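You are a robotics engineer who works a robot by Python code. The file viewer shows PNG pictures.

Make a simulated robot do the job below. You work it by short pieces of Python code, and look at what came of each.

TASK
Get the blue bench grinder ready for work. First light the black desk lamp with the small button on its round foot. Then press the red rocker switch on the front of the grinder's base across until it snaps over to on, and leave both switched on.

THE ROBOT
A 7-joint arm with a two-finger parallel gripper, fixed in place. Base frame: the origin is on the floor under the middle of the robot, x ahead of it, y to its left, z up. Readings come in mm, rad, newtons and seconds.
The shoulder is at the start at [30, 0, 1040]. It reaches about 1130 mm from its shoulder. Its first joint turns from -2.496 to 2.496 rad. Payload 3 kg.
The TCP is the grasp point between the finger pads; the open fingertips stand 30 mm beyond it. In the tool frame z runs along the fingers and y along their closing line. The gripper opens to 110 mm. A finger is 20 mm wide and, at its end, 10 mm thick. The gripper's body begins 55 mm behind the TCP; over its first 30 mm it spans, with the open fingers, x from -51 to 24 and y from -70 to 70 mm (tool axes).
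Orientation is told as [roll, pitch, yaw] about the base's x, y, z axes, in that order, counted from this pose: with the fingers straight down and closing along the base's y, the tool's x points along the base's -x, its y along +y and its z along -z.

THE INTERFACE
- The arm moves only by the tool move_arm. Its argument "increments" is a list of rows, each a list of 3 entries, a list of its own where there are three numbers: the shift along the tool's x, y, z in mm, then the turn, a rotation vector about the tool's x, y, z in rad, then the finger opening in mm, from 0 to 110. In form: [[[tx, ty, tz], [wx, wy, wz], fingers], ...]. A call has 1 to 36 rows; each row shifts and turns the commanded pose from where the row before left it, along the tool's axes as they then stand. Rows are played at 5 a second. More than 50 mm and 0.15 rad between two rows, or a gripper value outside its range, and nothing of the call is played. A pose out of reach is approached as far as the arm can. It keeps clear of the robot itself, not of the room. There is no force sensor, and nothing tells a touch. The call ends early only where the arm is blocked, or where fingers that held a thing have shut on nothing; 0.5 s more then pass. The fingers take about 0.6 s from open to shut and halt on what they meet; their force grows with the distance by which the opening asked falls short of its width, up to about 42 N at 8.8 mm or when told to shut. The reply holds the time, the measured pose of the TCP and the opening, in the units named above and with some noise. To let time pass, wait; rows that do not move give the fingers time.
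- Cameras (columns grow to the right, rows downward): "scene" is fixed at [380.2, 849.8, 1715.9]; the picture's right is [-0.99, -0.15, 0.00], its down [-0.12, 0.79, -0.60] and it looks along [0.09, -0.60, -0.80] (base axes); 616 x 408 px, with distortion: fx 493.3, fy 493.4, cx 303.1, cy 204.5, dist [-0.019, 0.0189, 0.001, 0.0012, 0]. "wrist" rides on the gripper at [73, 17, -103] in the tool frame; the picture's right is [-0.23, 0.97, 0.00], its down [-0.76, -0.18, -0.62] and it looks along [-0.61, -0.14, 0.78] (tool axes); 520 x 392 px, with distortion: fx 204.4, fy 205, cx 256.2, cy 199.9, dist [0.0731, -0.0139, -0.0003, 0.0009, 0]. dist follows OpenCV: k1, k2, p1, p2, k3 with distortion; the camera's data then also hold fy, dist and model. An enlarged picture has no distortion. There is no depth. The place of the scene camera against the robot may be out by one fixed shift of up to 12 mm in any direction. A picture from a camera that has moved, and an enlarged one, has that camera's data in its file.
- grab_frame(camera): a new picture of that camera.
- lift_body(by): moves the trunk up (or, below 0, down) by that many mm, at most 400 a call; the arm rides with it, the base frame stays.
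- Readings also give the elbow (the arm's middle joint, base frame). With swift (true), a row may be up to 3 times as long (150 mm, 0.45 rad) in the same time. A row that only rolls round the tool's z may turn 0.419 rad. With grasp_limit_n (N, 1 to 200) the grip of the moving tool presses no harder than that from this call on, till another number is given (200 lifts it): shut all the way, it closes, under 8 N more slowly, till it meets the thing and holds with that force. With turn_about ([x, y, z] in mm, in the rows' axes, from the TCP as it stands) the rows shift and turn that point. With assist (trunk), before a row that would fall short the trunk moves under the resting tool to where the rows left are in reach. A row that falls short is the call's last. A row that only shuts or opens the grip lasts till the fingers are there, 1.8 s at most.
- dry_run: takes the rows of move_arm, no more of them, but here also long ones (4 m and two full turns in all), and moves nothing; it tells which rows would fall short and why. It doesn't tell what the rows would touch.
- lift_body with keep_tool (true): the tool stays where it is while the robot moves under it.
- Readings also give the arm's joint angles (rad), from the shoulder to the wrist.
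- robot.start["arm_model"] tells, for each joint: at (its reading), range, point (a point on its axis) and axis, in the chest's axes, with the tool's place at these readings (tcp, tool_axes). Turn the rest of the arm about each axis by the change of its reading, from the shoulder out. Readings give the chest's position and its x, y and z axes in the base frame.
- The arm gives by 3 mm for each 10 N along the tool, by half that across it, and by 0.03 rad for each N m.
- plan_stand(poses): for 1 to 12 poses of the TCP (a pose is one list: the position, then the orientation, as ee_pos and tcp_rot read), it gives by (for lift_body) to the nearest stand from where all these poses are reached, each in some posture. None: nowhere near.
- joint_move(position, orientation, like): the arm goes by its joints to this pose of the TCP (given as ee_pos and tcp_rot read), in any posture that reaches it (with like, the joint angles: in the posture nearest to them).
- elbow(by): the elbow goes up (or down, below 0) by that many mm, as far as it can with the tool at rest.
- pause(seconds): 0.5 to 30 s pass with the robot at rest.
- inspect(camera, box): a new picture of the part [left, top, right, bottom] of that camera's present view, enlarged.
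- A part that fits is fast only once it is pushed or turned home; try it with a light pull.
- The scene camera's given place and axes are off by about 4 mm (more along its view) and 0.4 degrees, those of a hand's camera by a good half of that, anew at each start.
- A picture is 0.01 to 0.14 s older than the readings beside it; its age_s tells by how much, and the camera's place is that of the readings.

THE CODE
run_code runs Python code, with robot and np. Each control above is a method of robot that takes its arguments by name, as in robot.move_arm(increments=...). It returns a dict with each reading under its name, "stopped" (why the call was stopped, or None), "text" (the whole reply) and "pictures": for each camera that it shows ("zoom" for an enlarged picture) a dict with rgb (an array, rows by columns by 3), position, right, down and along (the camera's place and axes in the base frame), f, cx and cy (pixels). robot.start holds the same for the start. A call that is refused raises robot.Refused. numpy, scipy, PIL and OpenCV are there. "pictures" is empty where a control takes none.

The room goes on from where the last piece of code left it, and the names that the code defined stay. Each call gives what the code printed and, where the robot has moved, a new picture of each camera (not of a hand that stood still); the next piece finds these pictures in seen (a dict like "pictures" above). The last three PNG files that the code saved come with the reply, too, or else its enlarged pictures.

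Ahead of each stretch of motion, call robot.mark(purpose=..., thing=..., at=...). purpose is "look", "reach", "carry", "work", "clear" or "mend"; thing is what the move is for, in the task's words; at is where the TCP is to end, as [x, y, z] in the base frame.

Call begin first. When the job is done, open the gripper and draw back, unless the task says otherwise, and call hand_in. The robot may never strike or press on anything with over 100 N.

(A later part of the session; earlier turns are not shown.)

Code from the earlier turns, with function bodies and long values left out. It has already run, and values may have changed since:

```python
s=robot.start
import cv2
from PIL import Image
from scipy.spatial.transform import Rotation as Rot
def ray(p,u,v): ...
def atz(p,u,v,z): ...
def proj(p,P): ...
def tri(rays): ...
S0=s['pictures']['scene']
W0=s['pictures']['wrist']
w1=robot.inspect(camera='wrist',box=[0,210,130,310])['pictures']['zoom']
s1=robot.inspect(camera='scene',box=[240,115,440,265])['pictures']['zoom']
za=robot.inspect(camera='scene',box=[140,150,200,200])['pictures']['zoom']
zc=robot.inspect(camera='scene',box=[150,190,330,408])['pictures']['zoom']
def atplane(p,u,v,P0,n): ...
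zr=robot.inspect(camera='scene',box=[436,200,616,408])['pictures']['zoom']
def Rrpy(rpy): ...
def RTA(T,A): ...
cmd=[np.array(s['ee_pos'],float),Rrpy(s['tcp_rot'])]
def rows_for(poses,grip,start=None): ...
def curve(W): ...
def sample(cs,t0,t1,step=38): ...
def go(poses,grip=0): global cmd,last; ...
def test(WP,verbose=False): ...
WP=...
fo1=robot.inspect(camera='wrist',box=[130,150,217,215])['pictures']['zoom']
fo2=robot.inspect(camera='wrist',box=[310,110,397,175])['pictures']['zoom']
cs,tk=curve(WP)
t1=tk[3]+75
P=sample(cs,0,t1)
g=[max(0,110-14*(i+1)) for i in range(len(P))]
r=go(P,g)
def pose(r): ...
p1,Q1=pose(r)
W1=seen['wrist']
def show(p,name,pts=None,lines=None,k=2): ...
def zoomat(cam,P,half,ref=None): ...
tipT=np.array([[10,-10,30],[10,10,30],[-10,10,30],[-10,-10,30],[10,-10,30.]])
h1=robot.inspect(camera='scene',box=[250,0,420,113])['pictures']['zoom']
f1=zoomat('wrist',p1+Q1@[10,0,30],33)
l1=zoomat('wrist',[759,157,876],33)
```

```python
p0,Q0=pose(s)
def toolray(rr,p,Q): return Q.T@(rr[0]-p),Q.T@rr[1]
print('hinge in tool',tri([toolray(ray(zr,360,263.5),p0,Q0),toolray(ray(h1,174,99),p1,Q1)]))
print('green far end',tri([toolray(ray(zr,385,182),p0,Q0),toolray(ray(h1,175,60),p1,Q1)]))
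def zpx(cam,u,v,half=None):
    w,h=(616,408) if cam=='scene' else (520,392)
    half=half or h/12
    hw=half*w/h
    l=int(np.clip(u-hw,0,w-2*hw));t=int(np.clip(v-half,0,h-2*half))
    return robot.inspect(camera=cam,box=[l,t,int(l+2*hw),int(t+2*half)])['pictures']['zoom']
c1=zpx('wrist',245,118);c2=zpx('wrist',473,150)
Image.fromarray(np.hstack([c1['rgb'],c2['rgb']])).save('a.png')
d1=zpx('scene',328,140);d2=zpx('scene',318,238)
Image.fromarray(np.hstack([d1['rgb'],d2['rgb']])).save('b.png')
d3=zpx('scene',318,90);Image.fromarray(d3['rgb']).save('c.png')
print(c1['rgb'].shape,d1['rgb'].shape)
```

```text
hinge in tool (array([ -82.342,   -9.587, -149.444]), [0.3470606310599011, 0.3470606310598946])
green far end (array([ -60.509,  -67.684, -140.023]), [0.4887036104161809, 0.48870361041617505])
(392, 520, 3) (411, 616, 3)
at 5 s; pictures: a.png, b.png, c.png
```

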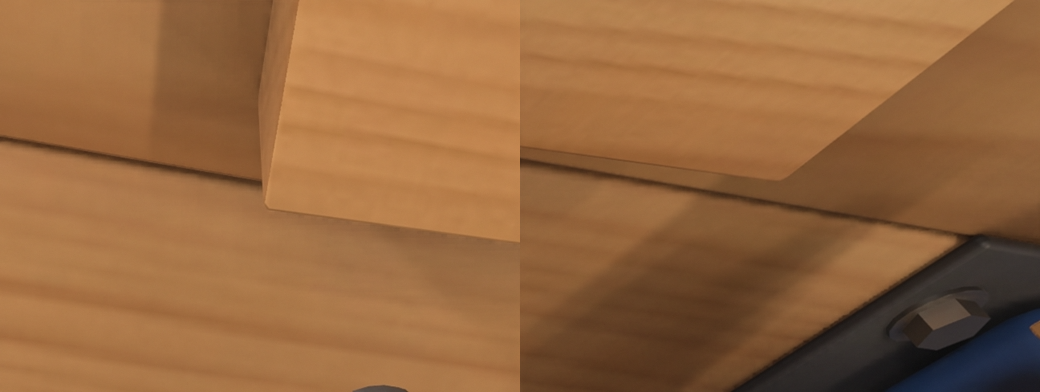

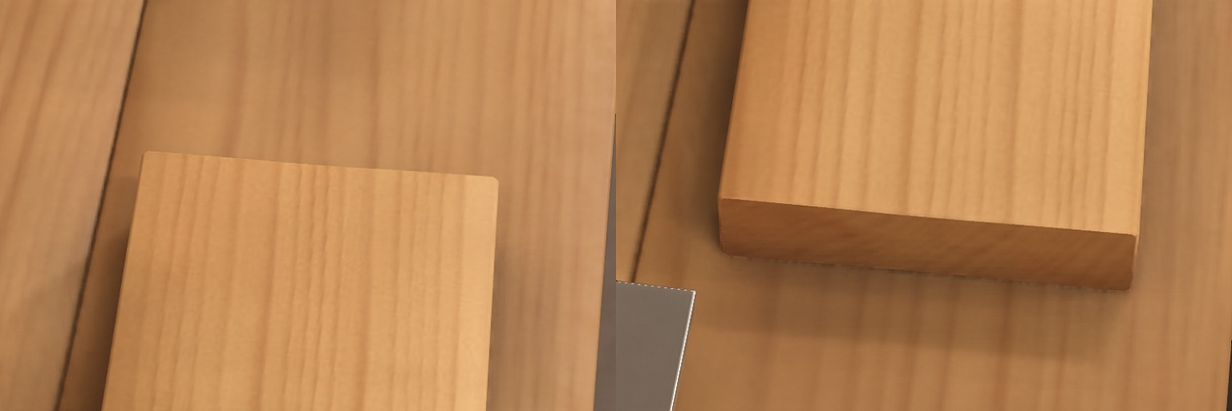

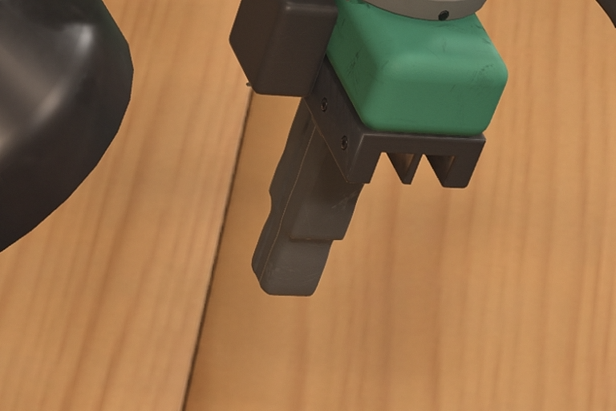

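```python
from scipy.optimize import least_squares
zg=robot.inspect(camera='scene',box=[180,290,300,408])['pictures']['zoom']
# obs: (pic,u,v,Q or None,target,sigma_mm)
OBS=[(fo1,301,106,Q0,p0+Q0@[10,-55,30],.7),(fo1,368,233,Q0,p0+Q0@[-10,-55,30],.7),(fo2,176,140,Q0,p0+Q0@[10,55,30],.7),(fo2,175,299,Q0,p0+Q0@[-10,55,30],.7),
(f1,279,170,Q1,p1+Q1@[10,0,30],.7),(d3,289,296,None,p1+Q1@[0,9,29.3],1),
(w1,102,260,Q0,'A',2),(d1,499,177,None,'A',1),(c1,266,208,Q1,'B',1),(d1,144,151,None,'B',1),(c2,264,181,Q1,'C',1.5),(d2,104,197,None,'C',1),
(W0,103,117,Q0,'E',6),(s1,463,386,None,'E',3),(c2,429,328,Q1,'bolt',2),(zg,321,66,None,'bolt',2)]
CAL=np.zeros(12)
def cray(pic,u,v,Q,c=None):
    c=CAL if c is None else c
    o,d=ray(pic,u,v)
    if Q is None: return o+c[:3],Rot.from_rotvec(c[3:6]).apply(d)
    return o+Q@c[6:9],Q@Rot.from_rotvec(c[9:12]).apply(Q.T@d)
def cpic(pic,Q=None):
    q=dict(pic)
    if Q is None: t=CAL[:3];Rm=Rot.from_rotvec(CAL[3:6]).as_matrix()
    else: t=Q@CAL[6:9];Rm=Q@Rot.from_rotvec(CAL[9:12]).as_matrix()@Q.T
    q['position']=np.array(pic['position'])+t
    for k in ['right','down','along']: q[k]=Rm@np.array(pic[k])
    return q
def BA():
    global CAL,PT
    names=sorted({o[4] for o in OBS if isinstance(o[4],str)})
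    x0=np.r_[CAL,np.concatenate([tri([cray(*o[:4]) for o in OBS if isinstance(o[4],str) and o[4]==n])[0] for n in names])]
    def res(x):
        out=[]
        for o in OBS:
            oo,d=cray(*o[:4],x[:12])
            X=x[12+3*names.index(o[4]):][:3] if isinstance(o[4],str) else o[4]
            out.append(np.cross(X-oo,d)/o[5])
        return np.r_[np.concatenate(out),x[:3]/6,x[3:6]/0.006,x[6:9]/2.5,x[9:12]/0.004]
    sol=least_squares(res,x0,x_scale='jac');CAL=sol.x[:12]
    cov=np.linalg.inv(sol.jac.T@sol.jac);sd=np.sqrt(np.diag(cov))
    PT={n:sol.x[12+3*i:15+3*i] for i,n in enumerate(names)}
    print('CAL',CAL);print('res',np.linalg.norm(sol.fun[:-12].reshape(-1,3),axis=1).round(1))
    for i,n in enumerate(names): print(n,PT[n].round(1),sd[12+3*i:15+3*i].round(1))
BA()
for z in [865,870,875]: print('btn',atz(cpic(za),409,147,z))
print('groove',[ (z,atz(cpic(c1,Q1),0,139,z)[0].round(1),atz(cpic(c2,Q1),200,197,z)[0].round(1),atz(cpic(d1),100,200,z)[0].round(1)) for z in [835,840,845,850]])
```

```text
CAL [ 3.052  1.464 -1.607  0.006 -0.004 -0.003 -3.886 -1.617  1.137  0.002
 -0.001 -0.001]
res [0.8 1.1 0.2 0.6 1.4 0.3 0.4 0.2 0.5 0.5 0.2 0.2 0.3 0.2 0.5 0.5]
A [375.   17.4 884.7] [1.4 4.5 4.2]
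B [513.2  24.8 887. ] [1.2 1.  1.8]
C [503.4 322.5 886.2] [1.4 2.  1.9]
E [194.3 -68.6 234.6] [ 4.2 19.2 28.8]
bolt [554.5 475.5 861.4] [2.1 3.1 2.7]
btn [766.156 156.303 865.   ]
btn [763.902 160.395 870.   ]
btn [761.648 164.486 875.   ]
groove [(835, np.float64(541.2), np.float64(543.4), np.float64(535.6)), (840, np.float64(538.0), np.float64(540.1), np.float64(534.7)), (845, np.float64(534.8), np.float64(536.9), np.float64(533.9)), (850, np.float64(531.6), np.float64(533.6), np.float64(533.0))]
at 5 s; pictures: 063_zoom.png
```

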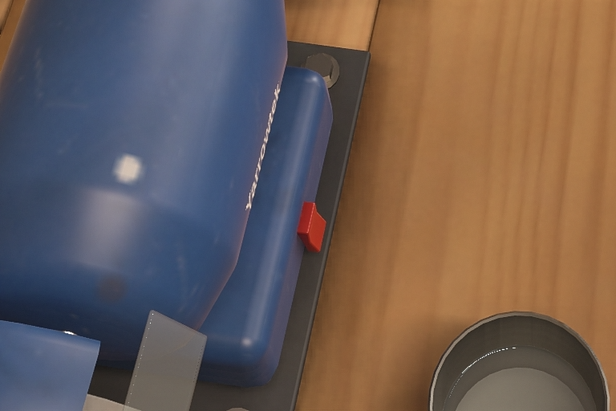

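```python
EDGE=np.array([10,0,30.])
Qb=RTA(40,70);btn=np.array([761,165,876.])
pre=btn+[-3,-8,26]-Qb@EDGE
cur=cs(t1);print(cur,pre)
WP2=[cur.tolist(),[565,18,987,28,42],[665,60,960,36,58],[*pre,40,70]]
hs=[(np.array([605,207,1285.])*(1-a)+np.array([567,207,1172.])*a,28+36*a) for a in np.linspace(0,1,6)]
hs+=[(np.array([793,208,900.])*(1-a)+np.array([840,208,1120.])*a,16) for a in np.linspace(0,1,12)]
hs+=[(np.array([840,208,1120.])*(1-a)+np.array([615,208,1265.])*a,16) for a in np.linspace(0,1,12)]
def box(x,y,z,n=4): return np.array([[a,b,c] for a in np.linspace(*x,n) for b in np.linspace(*y,n) for c in np.linspace(*z,n)])
HAND=np.vstack([box((-97,-30),(-80,5),(-180,-112)),box((-51,24),(-70,70),(-115,-55),7),box((-48,48),(-48,48),(-260,-130)),box((60,100),(0,35),(-130,-92))])
def clear(P): return [round(min((np.linalg.norm(q+HAND@Q.T-c,axis=1)-rr).min() for c,rr in hs)) for q,Q in P]
cs2,tk2=curve(WP2);P=sample(cs2,0,tk2[-1],33)
print(clear(P));rows=rows_for(P,0);print(max(np.linalg.norm(r_[1]) for r_ in rows),robot.dry_run(increments=rows)['text'])
```

```text
[ 476.961   20.168 1007.176   17.193   25.655] [754.025 146.078 931.409]
[99, 99, 100, 100, 99, 98, 97, 98, 101, 74, 60]
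0.1254890612519349 every row is in reach
at 5 s; pictures: scene, wrist
```

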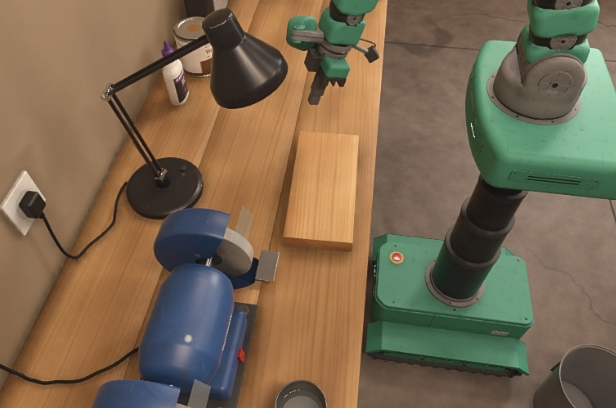

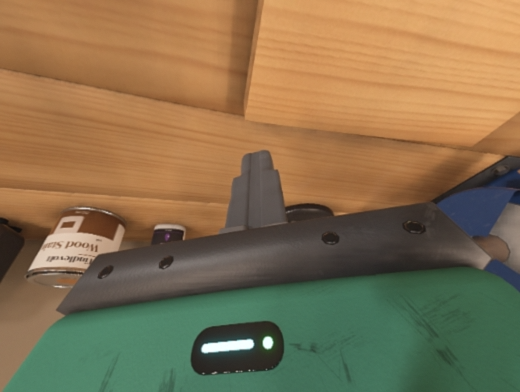

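```python
print('bottle',atz(cpic(S0),179,99,849))
robot.mark(purpose='reach',thing="small button on the black desk lamp's round foot",at=pre.round().tolist())
r=go(P,0)
p2,Q2=pose(r)
W2=robot.grab_frame(camera='wrist')['pictures']['wrist']
e1=zoomat('wrist',btn+[0,0,8],40,cpic(W2,Q2));show(cpic(e1,Q2),'a.png',pts=[btn],lines=[p2+tipT@Q2.T])
e2=zoomat('scene',btn+[0,0,15],34,cpic(S0));show(cpic(e2),'b.png',pts=[btn],lines=[p2+tipT@Q2.T])
```

```text
bottle [851.217 -87.547 849.   ]
clock: 8.1
ee_pos: [755.4, 145.9, 931.1]
tcp_rot: [0.009, -0.697, 1.218]
width: 0.0
joint angles: [-0.602, 0.447, 0.459, 0.15, 0.569, 0.384, -1.773]
elbow: [499.8, 17.3, 1243.5]
joints allow a turn about the tool's z of: [4.712, -1.222]
trunk travel left (down, up): [-418.0, 72.0]
chest position: [0.5, -0.2, 1121.9]
chest axes: [[1.0, 0.0, -0.0007], [0.0, 1.0, -0.0001], [0.0007, 0.0001, 1.0]]
stopped None cmd [754.025 146.078 931.409] err [ 1.375 -0.178 -0.309] [0.001 0.007 0.002]
at 8 s; pictures: scene, wrist, a.png, b.png
```

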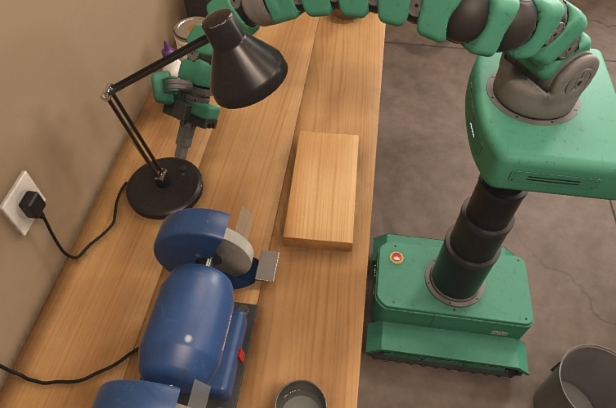

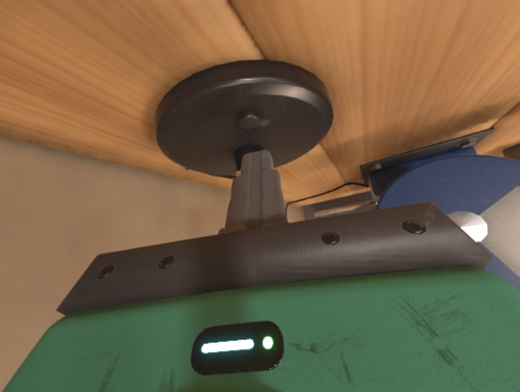

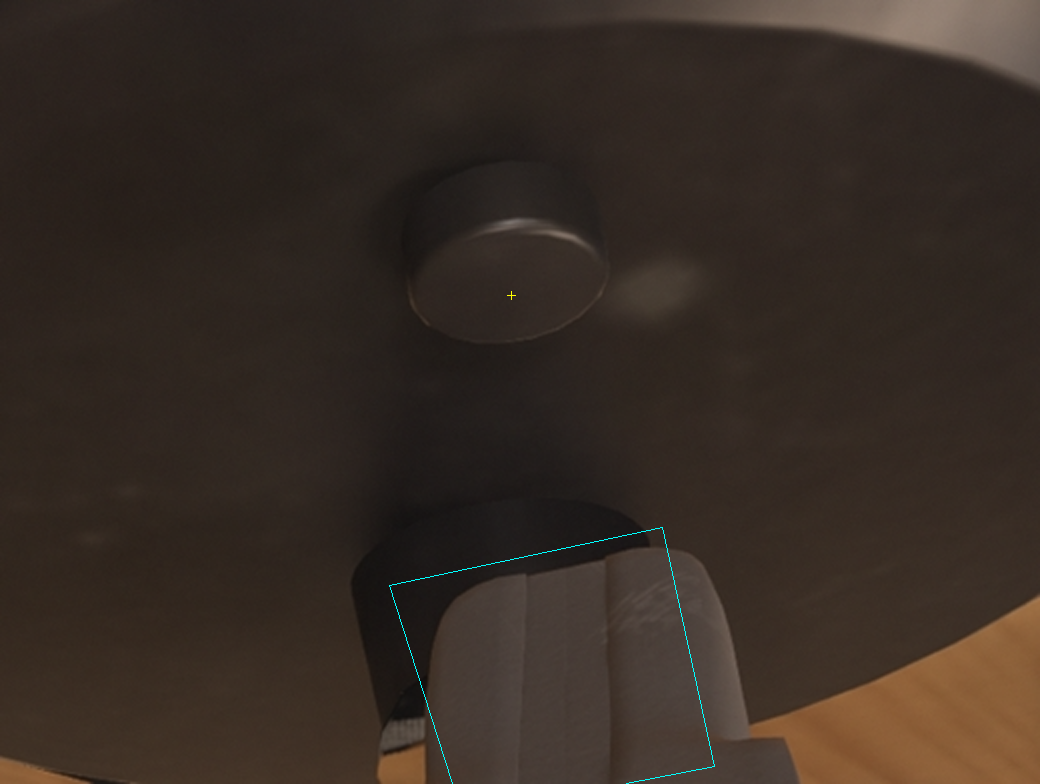

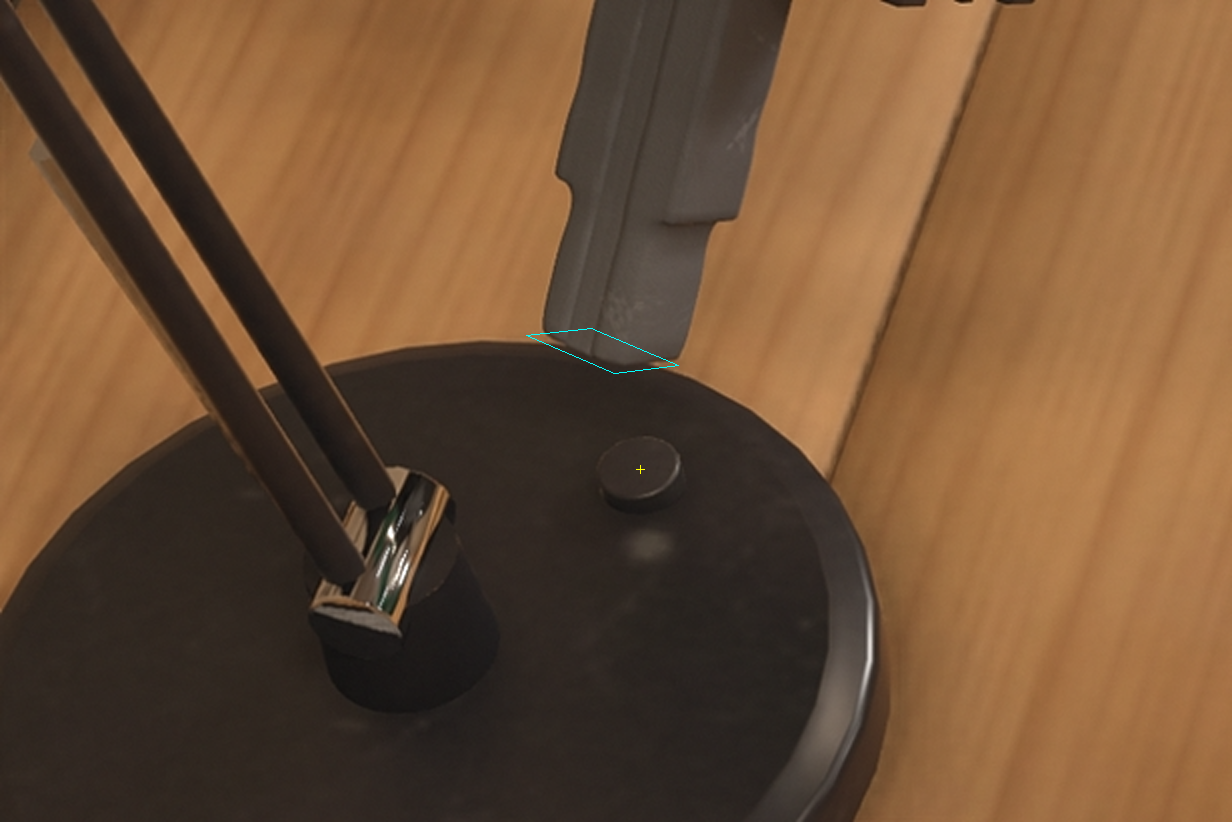

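```python
for nm,pic,p,Q in [('W0',W0,p0,Q0),('fo1',fo1,p0,Q0),('W1',W1,p1,Q1),('f1',f1,p1,Q1),('c1',c1,p1,Q1),('W2',W2,p2,Q2),('e1',e1,p2,Q2),('seen',seen['wrist'],p2,Q2)]:
    print(nm,Q.T@(pic['position']-p),Q.T@pic['along'],Q.T@pic['right'])
B,e=tri([cray(e1,254,140.5,Q2),cray(e2,319.5,234,None)]);print('btn',B,e)
o,d=cray(e1,283,283,Q2);E=p2+Q2@EDGE
print('edge nominal',E,'edge on ray',o+d*((E-o)@d))
print('btn radius',[np.linalg.norm(atz(cpic(e1,Q2),u/2,v/2,B[2])-B) for u,v in [(408,290),(609,268),(500,344),(515,220)]])
n=np.array([np.cos(np.radians(68)),np.sin(np.radians(68)),0]);print('btn foot',atplane(cpic(e1,Q2),258,80,B-6.7*n,n))
g=robot.grab_frame(camera='scene');print(g['text'])
```

```text
W0 [  74.697   16.6   -102.975] [-0.606 -0.142  0.783] [-0.227  0.974  0.001]
fo1 [  74.697   16.6   -102.975] [-0.606 -0.142  0.783] [-0.227  0.974  0.001]
W1 [  73.969   17.769 -102.577] [-0.605 -0.143  0.783] [-0.23   0.973  0.   ]
f1 [  73.969   17.769 -102.577] [-0.605 -0.143  0.783] [-0.23   0.973  0.   ]
c1 [  73.969   17.769 -102.577] [-0.605 -0.143  0.783] [-0.23   0.973  0.   ]
W2 [  73.838   19.761 -103.375] [-0.608 -0.143  0.781] [-0.228  0.974  0.001]
e1 [  73.838   19.761 -103.375] [-0.608 -0.143  0.781] [-0.228  0.974  0.001]
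seen [  73.838   19.761 -103.375] [-0.608 -0.143  0.781] [-0.228  0.974  0.001]
btn [761.086 164.614 875.26 ] [0.3193023054114145, 0.31930230541135596]
edge nominal [759.151 156.869 901.679] edge on ray [756.808 158.592 902.758]
btn radius [np.float64(7.589235310185829), np.float64(8.174266573501924), np.float64(8.36475273775935), np.float64(8.01871396591726)]
btn foot [755.929 159.471 869.661]
taken
at 8 s; pictures: none, as the robot has not moved
```

```python
Sb=seen['scene']
base=cmd[0]+[3.8,6.6,-27]
P=[(cmd[0]+[2.5,4.5,-9],Qb),(base+[0,0,9],Qb),(base+[0,0,3],Qb),(base+[0,0,-0.5],Qb),(base+[0,0,-3.5],Qb),(base+[0,0,-5.5],Qb)]
robot.mark(purpose='work',thing="small button on the black desk lamp's round foot",at=P[-1][0].round().tolist())
r=go(P,0)
p3,Q3=pose(r)
e3=zpx('wrist',257,150,40);show(e3,'a.png')
e4=zoomat('scene',btn+[0,0,15],34,cpic(S0));show(e4,'b.png')
```

```text
clock: 9.5
ee_pos: [759.8, 152.3, 902.5]
tcp_rot: [0.003, -0.705, 1.221]
width: 0.0
joint angles: [-0.597, 0.476, 0.443, 0.141, 0.658, 0.382, -1.803]
elbow: [507.9, 26.7, 1215.4]
joints allow a turn about the tool's z of: [4.712, -1.396]
trunk travel left (down, up): [-418.0, 72.0]
chest position: [0.2, -0.3, 1122.0]
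chest axes: [[1.0, 0.0, -0.0004], [0.0, 1.0, 0.0], [0.0004, 0.0, 1.0]]
stopped None cmd [757.825 152.678 898.909] err [ 1.975 -0.378  3.591] [ 0.007 -0.     0.001]
at 10 s; pictures: scene, wrist, a.png, b.png
```

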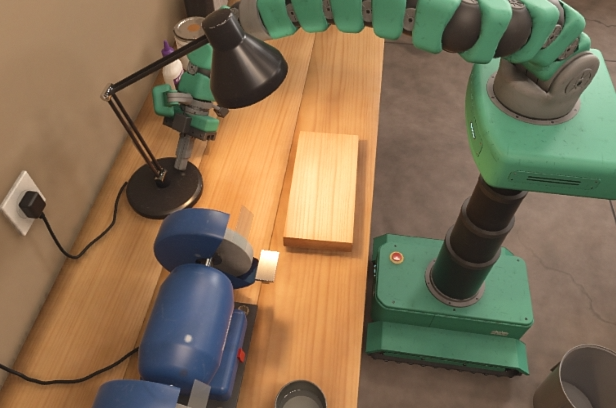

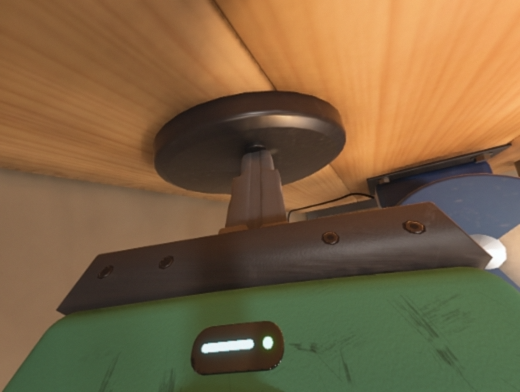

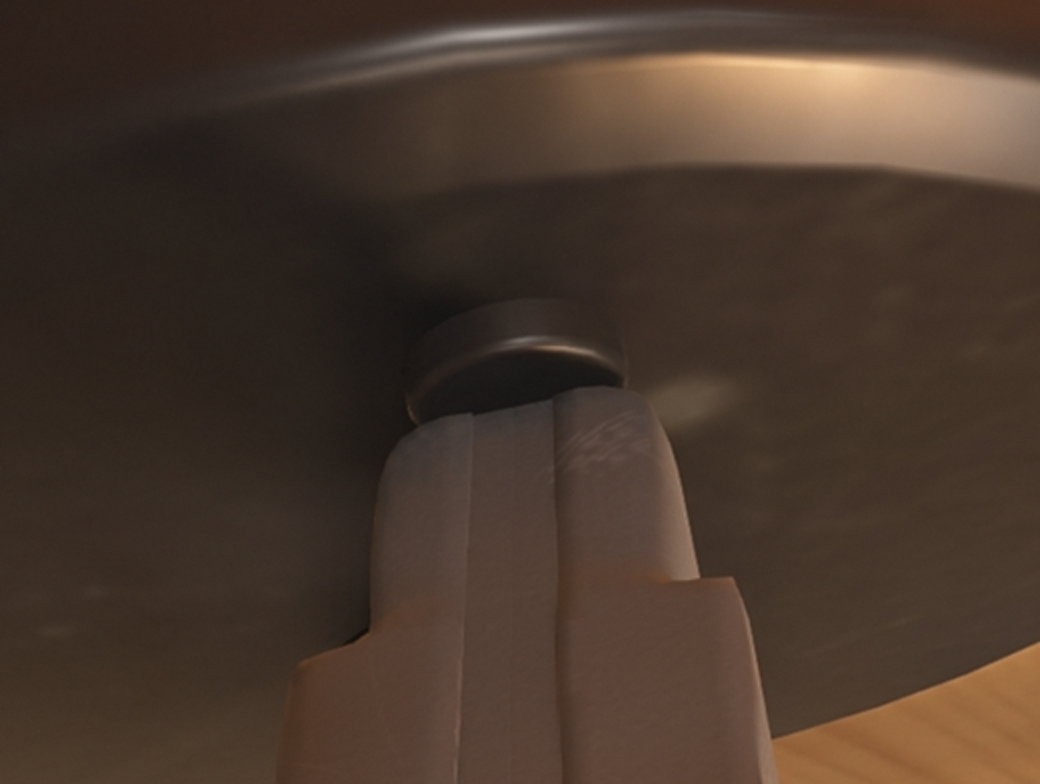

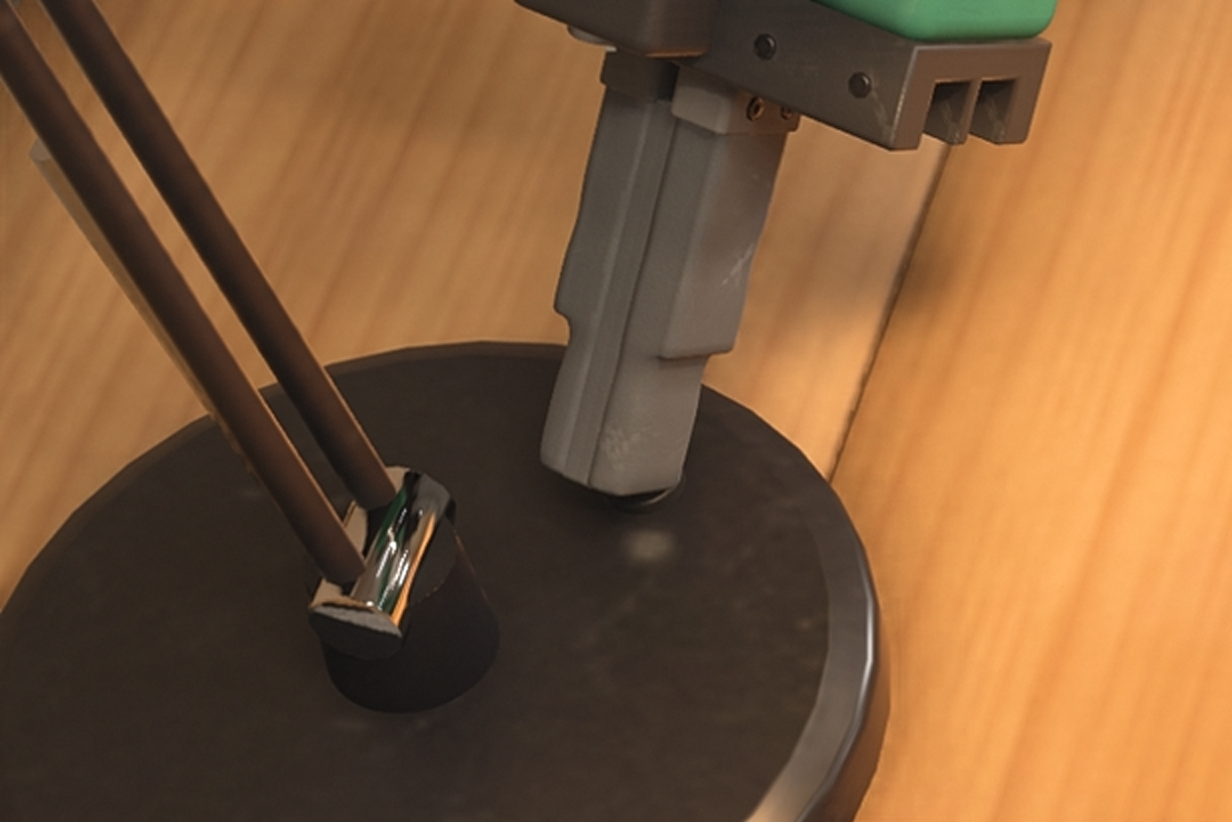

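```python
Pc=[(cmd[0]+[0,0,6],Qb),(cmd[0]+[-2,-3,18],Qb),(cmd[0]+[-12,-16,34],Qb)]
WP3=[[*Pc[-1][0],40,70],[660,62,962,36,58],[565,24,987,28,42],[477,26,1007,17,26],[398,66,1024,6,13],[332,190,1036,1,4],[335,340,1028,11,6],[410,490,990,32,12]]
cs3,tk3=curve(WP3);P=sample(cs3,0,tk3[-1],38)
for (q,Q),c in zip(P,clear(P)): print(q.round(),(q-195*Q[:,2]).round(),c)
rows=rows_for(Pc+P,0);print(len(rows),max(np.linalg.norm(r_[1]) for r_ in rows),robot.dry_run(increments=rows)['text'])
for z in [1040,1080,1120]: print('shield',[atz(cpic(zc),u,v,z).round() for u,v in [(312,30),(335,45),(224,357),(253,369)]])
```

```text
[734. 125. 937.] [ 688.    9. 1088.] 87
[710. 102. 946.] [ 659.   -9. 1098.] 98
[682.  78. 955.] [ 625.  -26. 1110.] 95
[651.  57. 965.] [ 589.  -38. 1123.] 94
[618.  40. 974.] [ 552.  -43. 1137.] 94
[583.  28. 983.] [ 514.  -41. 1152.] 95
[546.  21. 991.] [ 479.  -32. 1167.] 95
[ 509.   21. 1000.] [ 448.  -16. 1182.] 95
[ 472.   27. 1008.] [ 422.    4. 1195.] 93
[ 436.   41. 1016.] [ 400.   28. 1207.] 90
[ 404.   61. 1023.] [ 382.   55. 1216.] 85
[ 378.   88. 1028.] [ 366.   85. 1223.] 79
[ 357.  120. 1032.] [ 352.  119. 1227.] 74
[ 342.  156. 1035.] [ 339.  155. 1230.] 72
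[ 331.  194. 1036.] [ 328.  193. 1231.] 78
[ 326.  232. 1036.] [ 317.  232. 1231.] 85
[ 325.  271. 1035.] [ 308.  270. 1229.] 87
[ 328.  309. 1032.] [ 302.  307. 1225.] 91
[ 337.  346. 1027.] [ 298.  341. 1218.] 101
[ 349.  381. 1021.] [ 296.  374. 1208.] 115
[ 365.  414. 1012.] [ 298.  404. 1195.] 131
[ 383.  447. 1003.] [ 301.  432. 1180.] 150
[401. 476. 994.] [ 306.  457. 1164.] 169
[410. 490. 990.] [ 309.  469. 1155.] 179
27 0.1448918865326533 every row is in reach
shield [array([ 561.,  369., 1040.]), array([ 537.,  383., 1040.]), array([ 561.,  665., 1040.]), array([ 538.,  670., 1040.])]
shield [array([ 551.,  398., 1080.]), array([ 528.,  410., 1080.]), array([ 550.,  676., 1080.]), array([ 529.,  681., 1080.])]
shield [array([ 540.,  426., 1120.]), array([ 519.,  438., 1120.]), array([ 540.,  687., 1120.]), array([ 520.,  692., 1120.])]
at 10 s; pictures: scene, wrist
```

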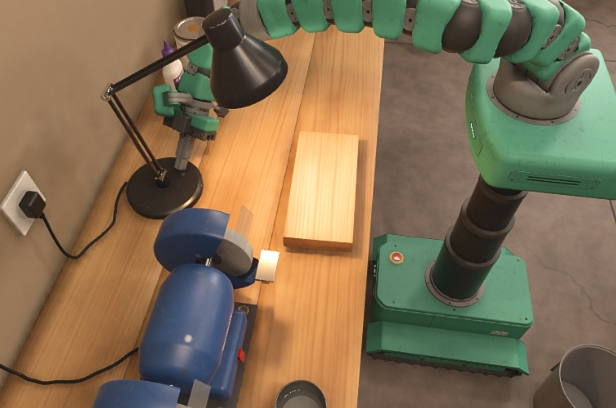

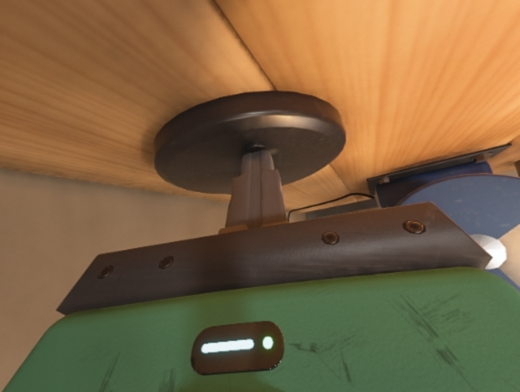

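```python
robot.mark(purpose='clear',thing="small button on the black desk lamp's round foot",at=Pc[-1][0].round().tolist())
r=go(Pc,0)
```

```text
clock: 11.3
ee_pos: [746.8, 137.2, 934.1]
tcp_rot: [0.005, -0.7, 1.219]
width: 0.0
joint angles: [-0.595, 0.429, 0.471, 0.168, 0.532, 0.374, -1.798]
elbow: [493.6, 7.3, 1251.7]
joints allow a turn about the tool's z of: [4.887, -1.222]
trunk travel left (down, up): [-418.0, 72.0]
chest position: [0.4, -0.3, 1121.9]
chest axes: [[1.0, 0.0, -0.0007], [0.0, 1.0, 0.0], [0.0007, 0.0, 1.0]]
stopped None cmd [745.825 136.678 932.909] err [0.975 0.522 1.191] [0.003 0.003 0.   ]
at 11 s; pictures: scene, wrist
```

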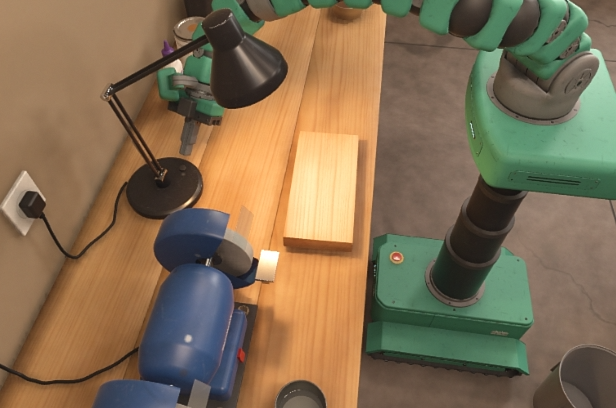

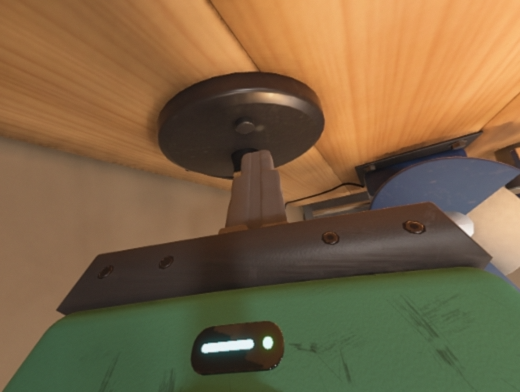

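```python
sw1=robot.inspect(camera='scene',box=[222,335,262,375])['pictures']['zoom']
cupS=robot.inspect(camera='scene',box=[250,340,352,408])['pictures']['zoom']
robot.mark(purpose='reach',thing="red rocker switch on the front of the grinder's base",at=P[-1][0].round().tolist())
r=go(P,0)
p4,Q4=pose(r)
W4=robot.grab_frame(camera='wrist')['pictures']['wrist']
print(Q4.T@(W4['position']-p4))
k1=zoomat('wrist',[533,570,885],25,cpic(W4,Q4));show(k1,'a.png')
show(sw1,'b.png');show(cupS,'c.png')
```

```text
clock: 16.5
ee_pos: [411.5, 490.5, 991.0]
tcp_rot: [-0.002, -0.553, 0.209]
width: 0.0
joint angles: [-0.59, 0.216, -0.588, 0.384, 0.661, 0.157, 0.806]
elbow: [136.5, 360.6, 1344.6]
joints allow a turn about the tool's z of: [2.094, -4.887]
trunk travel left (down, up): [-418.0, 72.0]
chest position: [0.3, -0.1, 1122.1]
chest axes: [[1.0, 0.0001, -0.0005], [-0.0001, 1.0, -0.0002], [0.0005, 0.0002, 1.0]]
stopped None cmd [410. 490. 990.] err [1.5 0.5 1. ] [-0.003  0.005 -0.001]
[  73.213   18.312 -104.572]
at 16 s; pictures: scene, wrist, a.png, b.png, c.png
```

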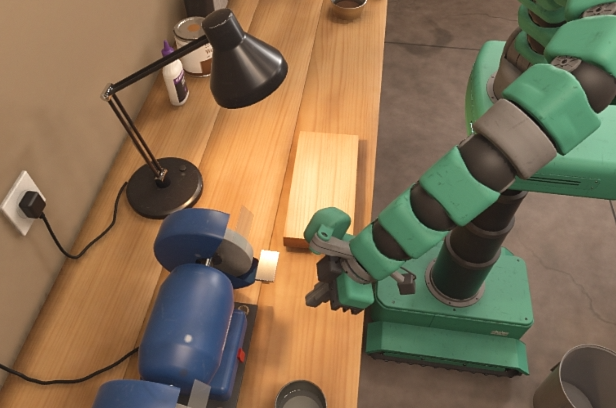

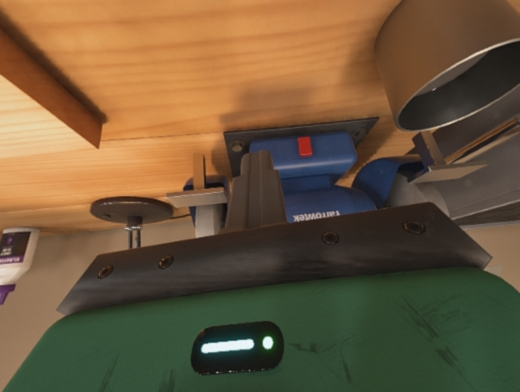

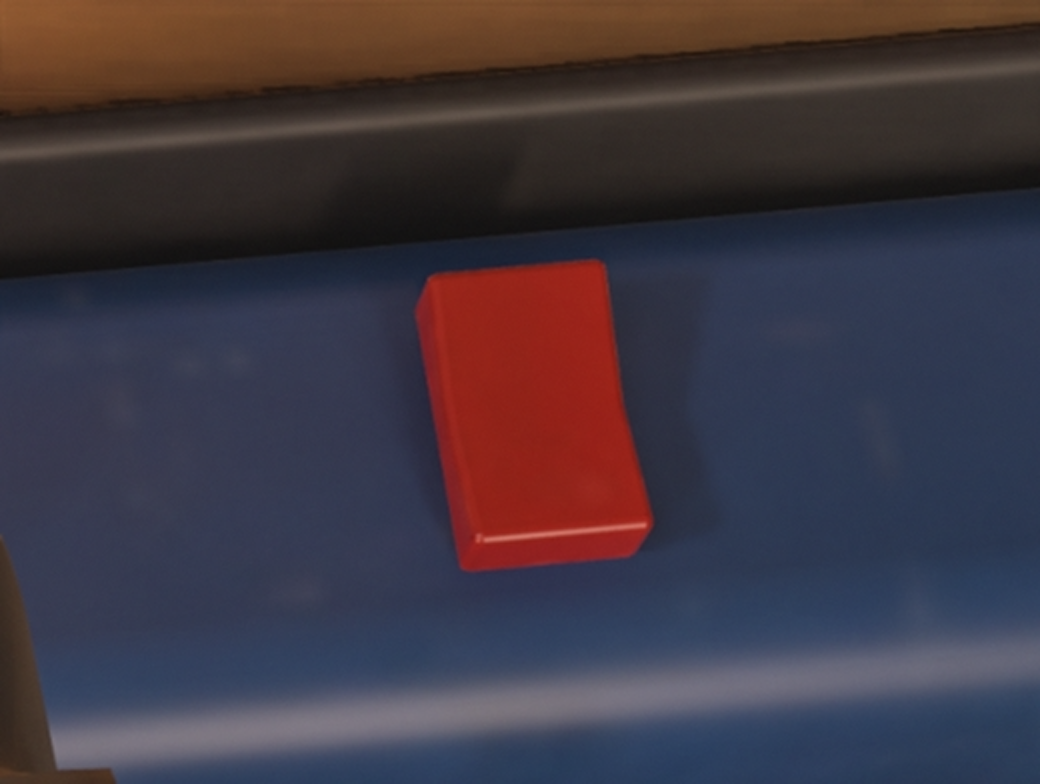

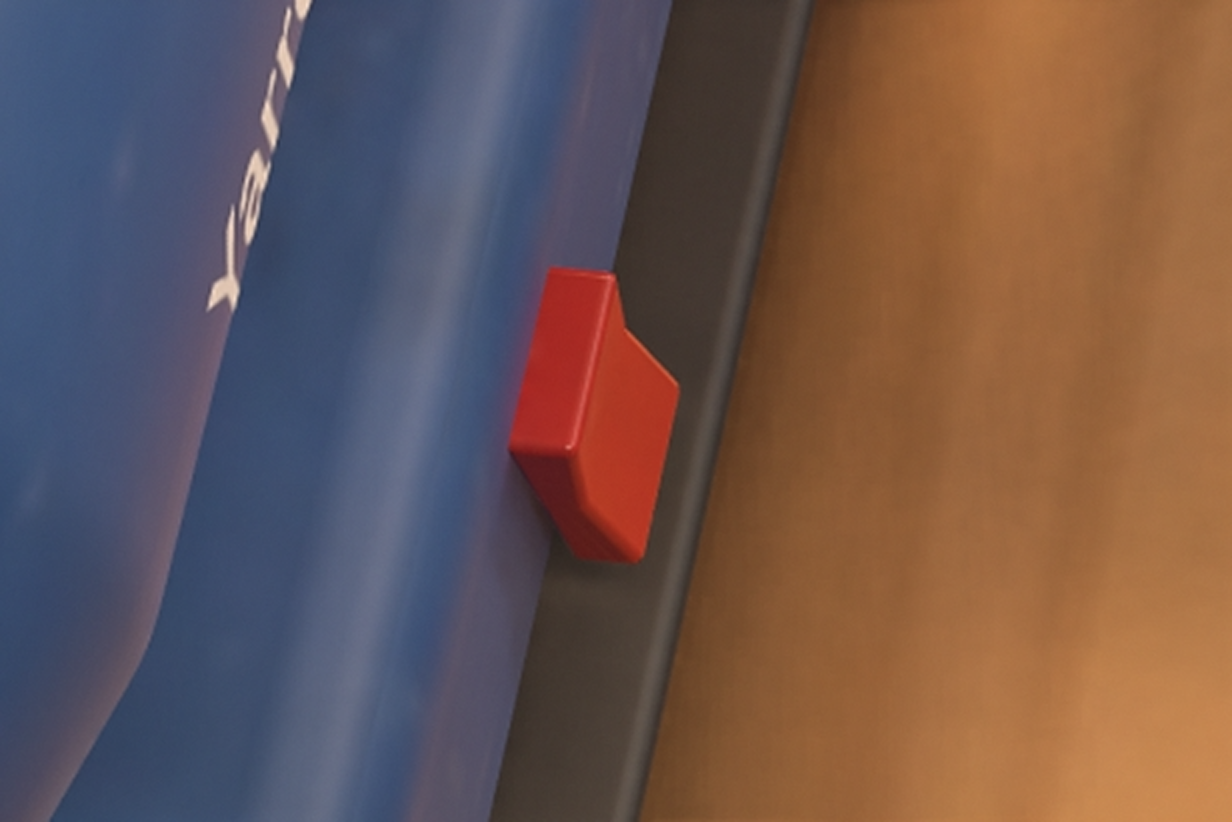

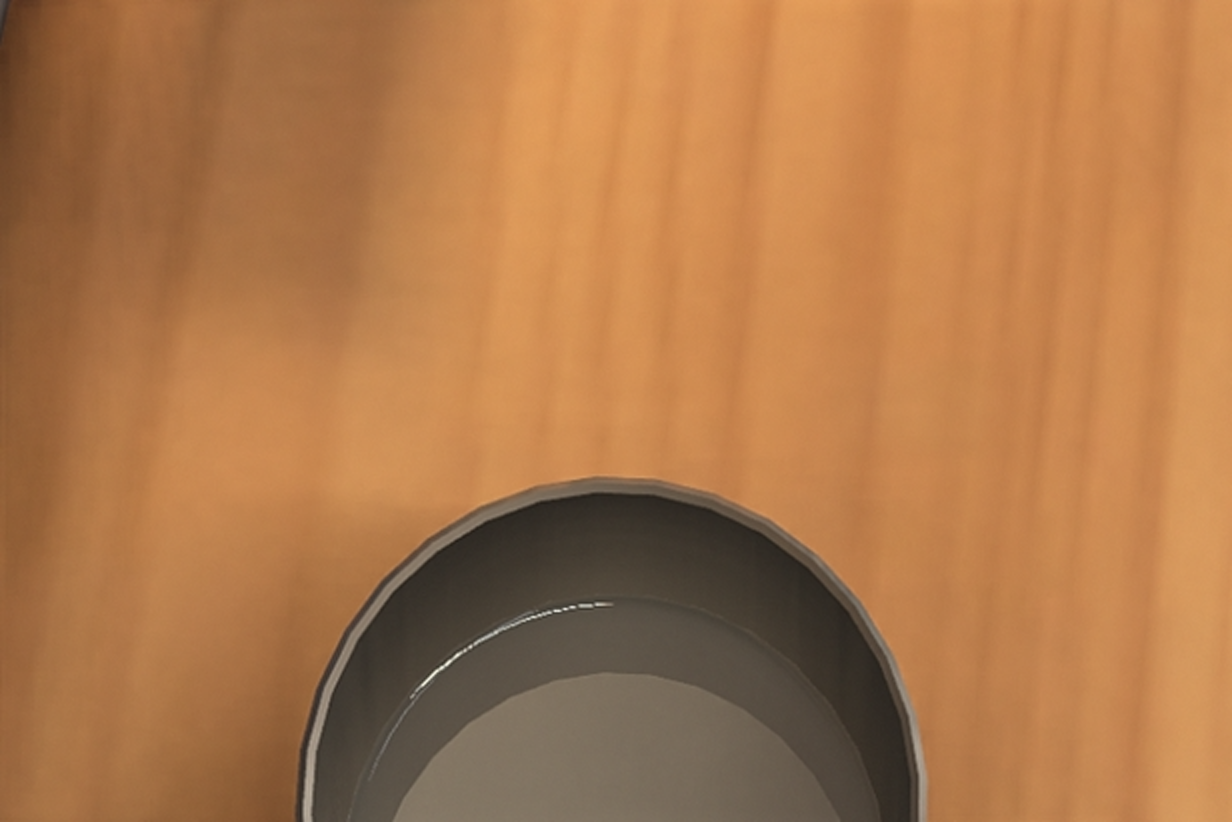

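```python
pairs=dict(lf_m=((434,278),(679,385)),lf_p=((604,262),(641,560)),uf_m=((480,538),(612,275)),uf_p=((651,523),(571,448)),ub_m=((464,570),(550,268)),ub_p=((634,555),(511,449)),mid_p=((624,405),(585,503)))
RK={}
for n,(a,b) in pairs.items():
    RK[n],e=tri([cray(k1,a[0]/2,a[1]/2,Q4),cray(sw1,b[0]/2,b[1]/2,None)]);print(n,RK[n],round(e[0],1))
def circ(Pt):
    A=np.c_[2*Pt[:,:2],np.ones(len(Pt))];x=np.linalg.lstsq(A,(Pt[:,:2]**2).sum(1),rcond=None)[0];return np.r_[x[:2],np.sqrt(x[2]+x[0]**2+x[1]**2)]
for z in [910,920,930,940,950,960]:
    print(z,circ(np.array([atz(cpic(cupS),u/2,v/2,z) for u,v in [(297,810),(345,630),(480,505),(610,477),(775,522),(880,625),(927,780)]])),
      circ(np.array([atz(cpic(W4,Q4),u,v,z) for u,v in [(393,120),(408,131),(450,122),(500,97),(420,88),(460,61),(510,41)]])))
print('base foot line',[atz(cpic(k1,Q4),u/2,v/2,855) for u,v in [(0,280),(1039,190)]],[atz(cpic(sw1),u/2,v/2,855) for u,v in [(671,0),(490,820)]])
print('plate edge',[atz(cpic(k1,Q4),u/2,v/2,849) for u,v in [(0,118),(1039,22)]],[atz(cpic(sw1),u/2,v/2,849) for u,v in [(815,0),(640,820)]])
```

```text
lf_m [530.542 563.386 873.906] 0.2
lf_p [530.561 578.468 873.81 ] 0.2
uf_m [533.761 563.402 898.18 ] 0.2
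uf_p [533.903 578.227 898.247] 0.3
ub_m [539.125 563.325 897.851] 0.1
ub_p [539.077 578.527 897.849] 0.1
mid_p [534.005 578.503 886.191] 0.2
910 [420.639 644.686  40.945] [445.052 681.061  46.248]
920 [420.174 647.255  40.436] [433.896 666.161  42.76 ]
930 [419.709 649.823  39.927] [422.74  651.262  39.271]
940 [419.244 652.391  39.418] [411.585 636.362  35.783]
950 [418.78  654.96   38.909] [400.429 621.462  32.295]
960 [418.315 657.528  38.4  ] [389.273 606.562  28.806]
base foot line [array([550.73 , 529.784, 855.   ]), array([551.284, 630.326, 855.   ])] [array([542.086, 522.613, 855.   ]), array([541.881, 595.759, 855.   ])]
plate edge [array([535.353, 529.431, 849.   ]), array([534.661, 625.422, 849.   ])] [array([530.404, 518.508, 849.   ]), array([530.31 , 592.176, 849.   ])]
at 16 s; pictures: none, as the robot has not moved
```

```python
m1=robot.inspect(camera='wrist',box=[150,130,290,240])['pictures']['zoom'];show(m1,'a.png')
m2=robot.inspect(camera='wrist',box=[330,100,510,236])['pictures']['zoom'];show(m2,'b.png')
m3=robot.inspect(camera='scene',box=[270,195,450,315])['pictures']['zoom']
def boxlines(x,y,z):
    c=lambda i,j,k:[x[i],y[j],z[k]]
    return [np.array(L,float) for L in [[c(0,0,0),c(1,0,0),c(1,1,0),c(0,1,0),c(0,0,0),c(0,0,1),c(1,0,1),c(1,1,1),c(0,1,1),c(0,0,1)],[c(1,0,0),c(1,0,1)],[c(1,1,0),c(1,1,1)],[c(0,1,0),c(0,1,1)]]]
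BX=[((-97,-25),(-85,5),(-165,-95)),((-24,24),(-70,70),(-105,-55)),((-51,-24),(-25,25),(-110,-65)),((-45,45),(-45,45),(-260,-130)),((65,105),(2,38),(-138,-97)),((-11,11),(-17,17),(-55,5))]
show(cpic(m3),'c.png',lines=[cmd[0]+L@cmd[1].T for b in BX for L in boxlines(*b)])
```

```text
at 16 s; pictures: a.png, b.png, c.png
```

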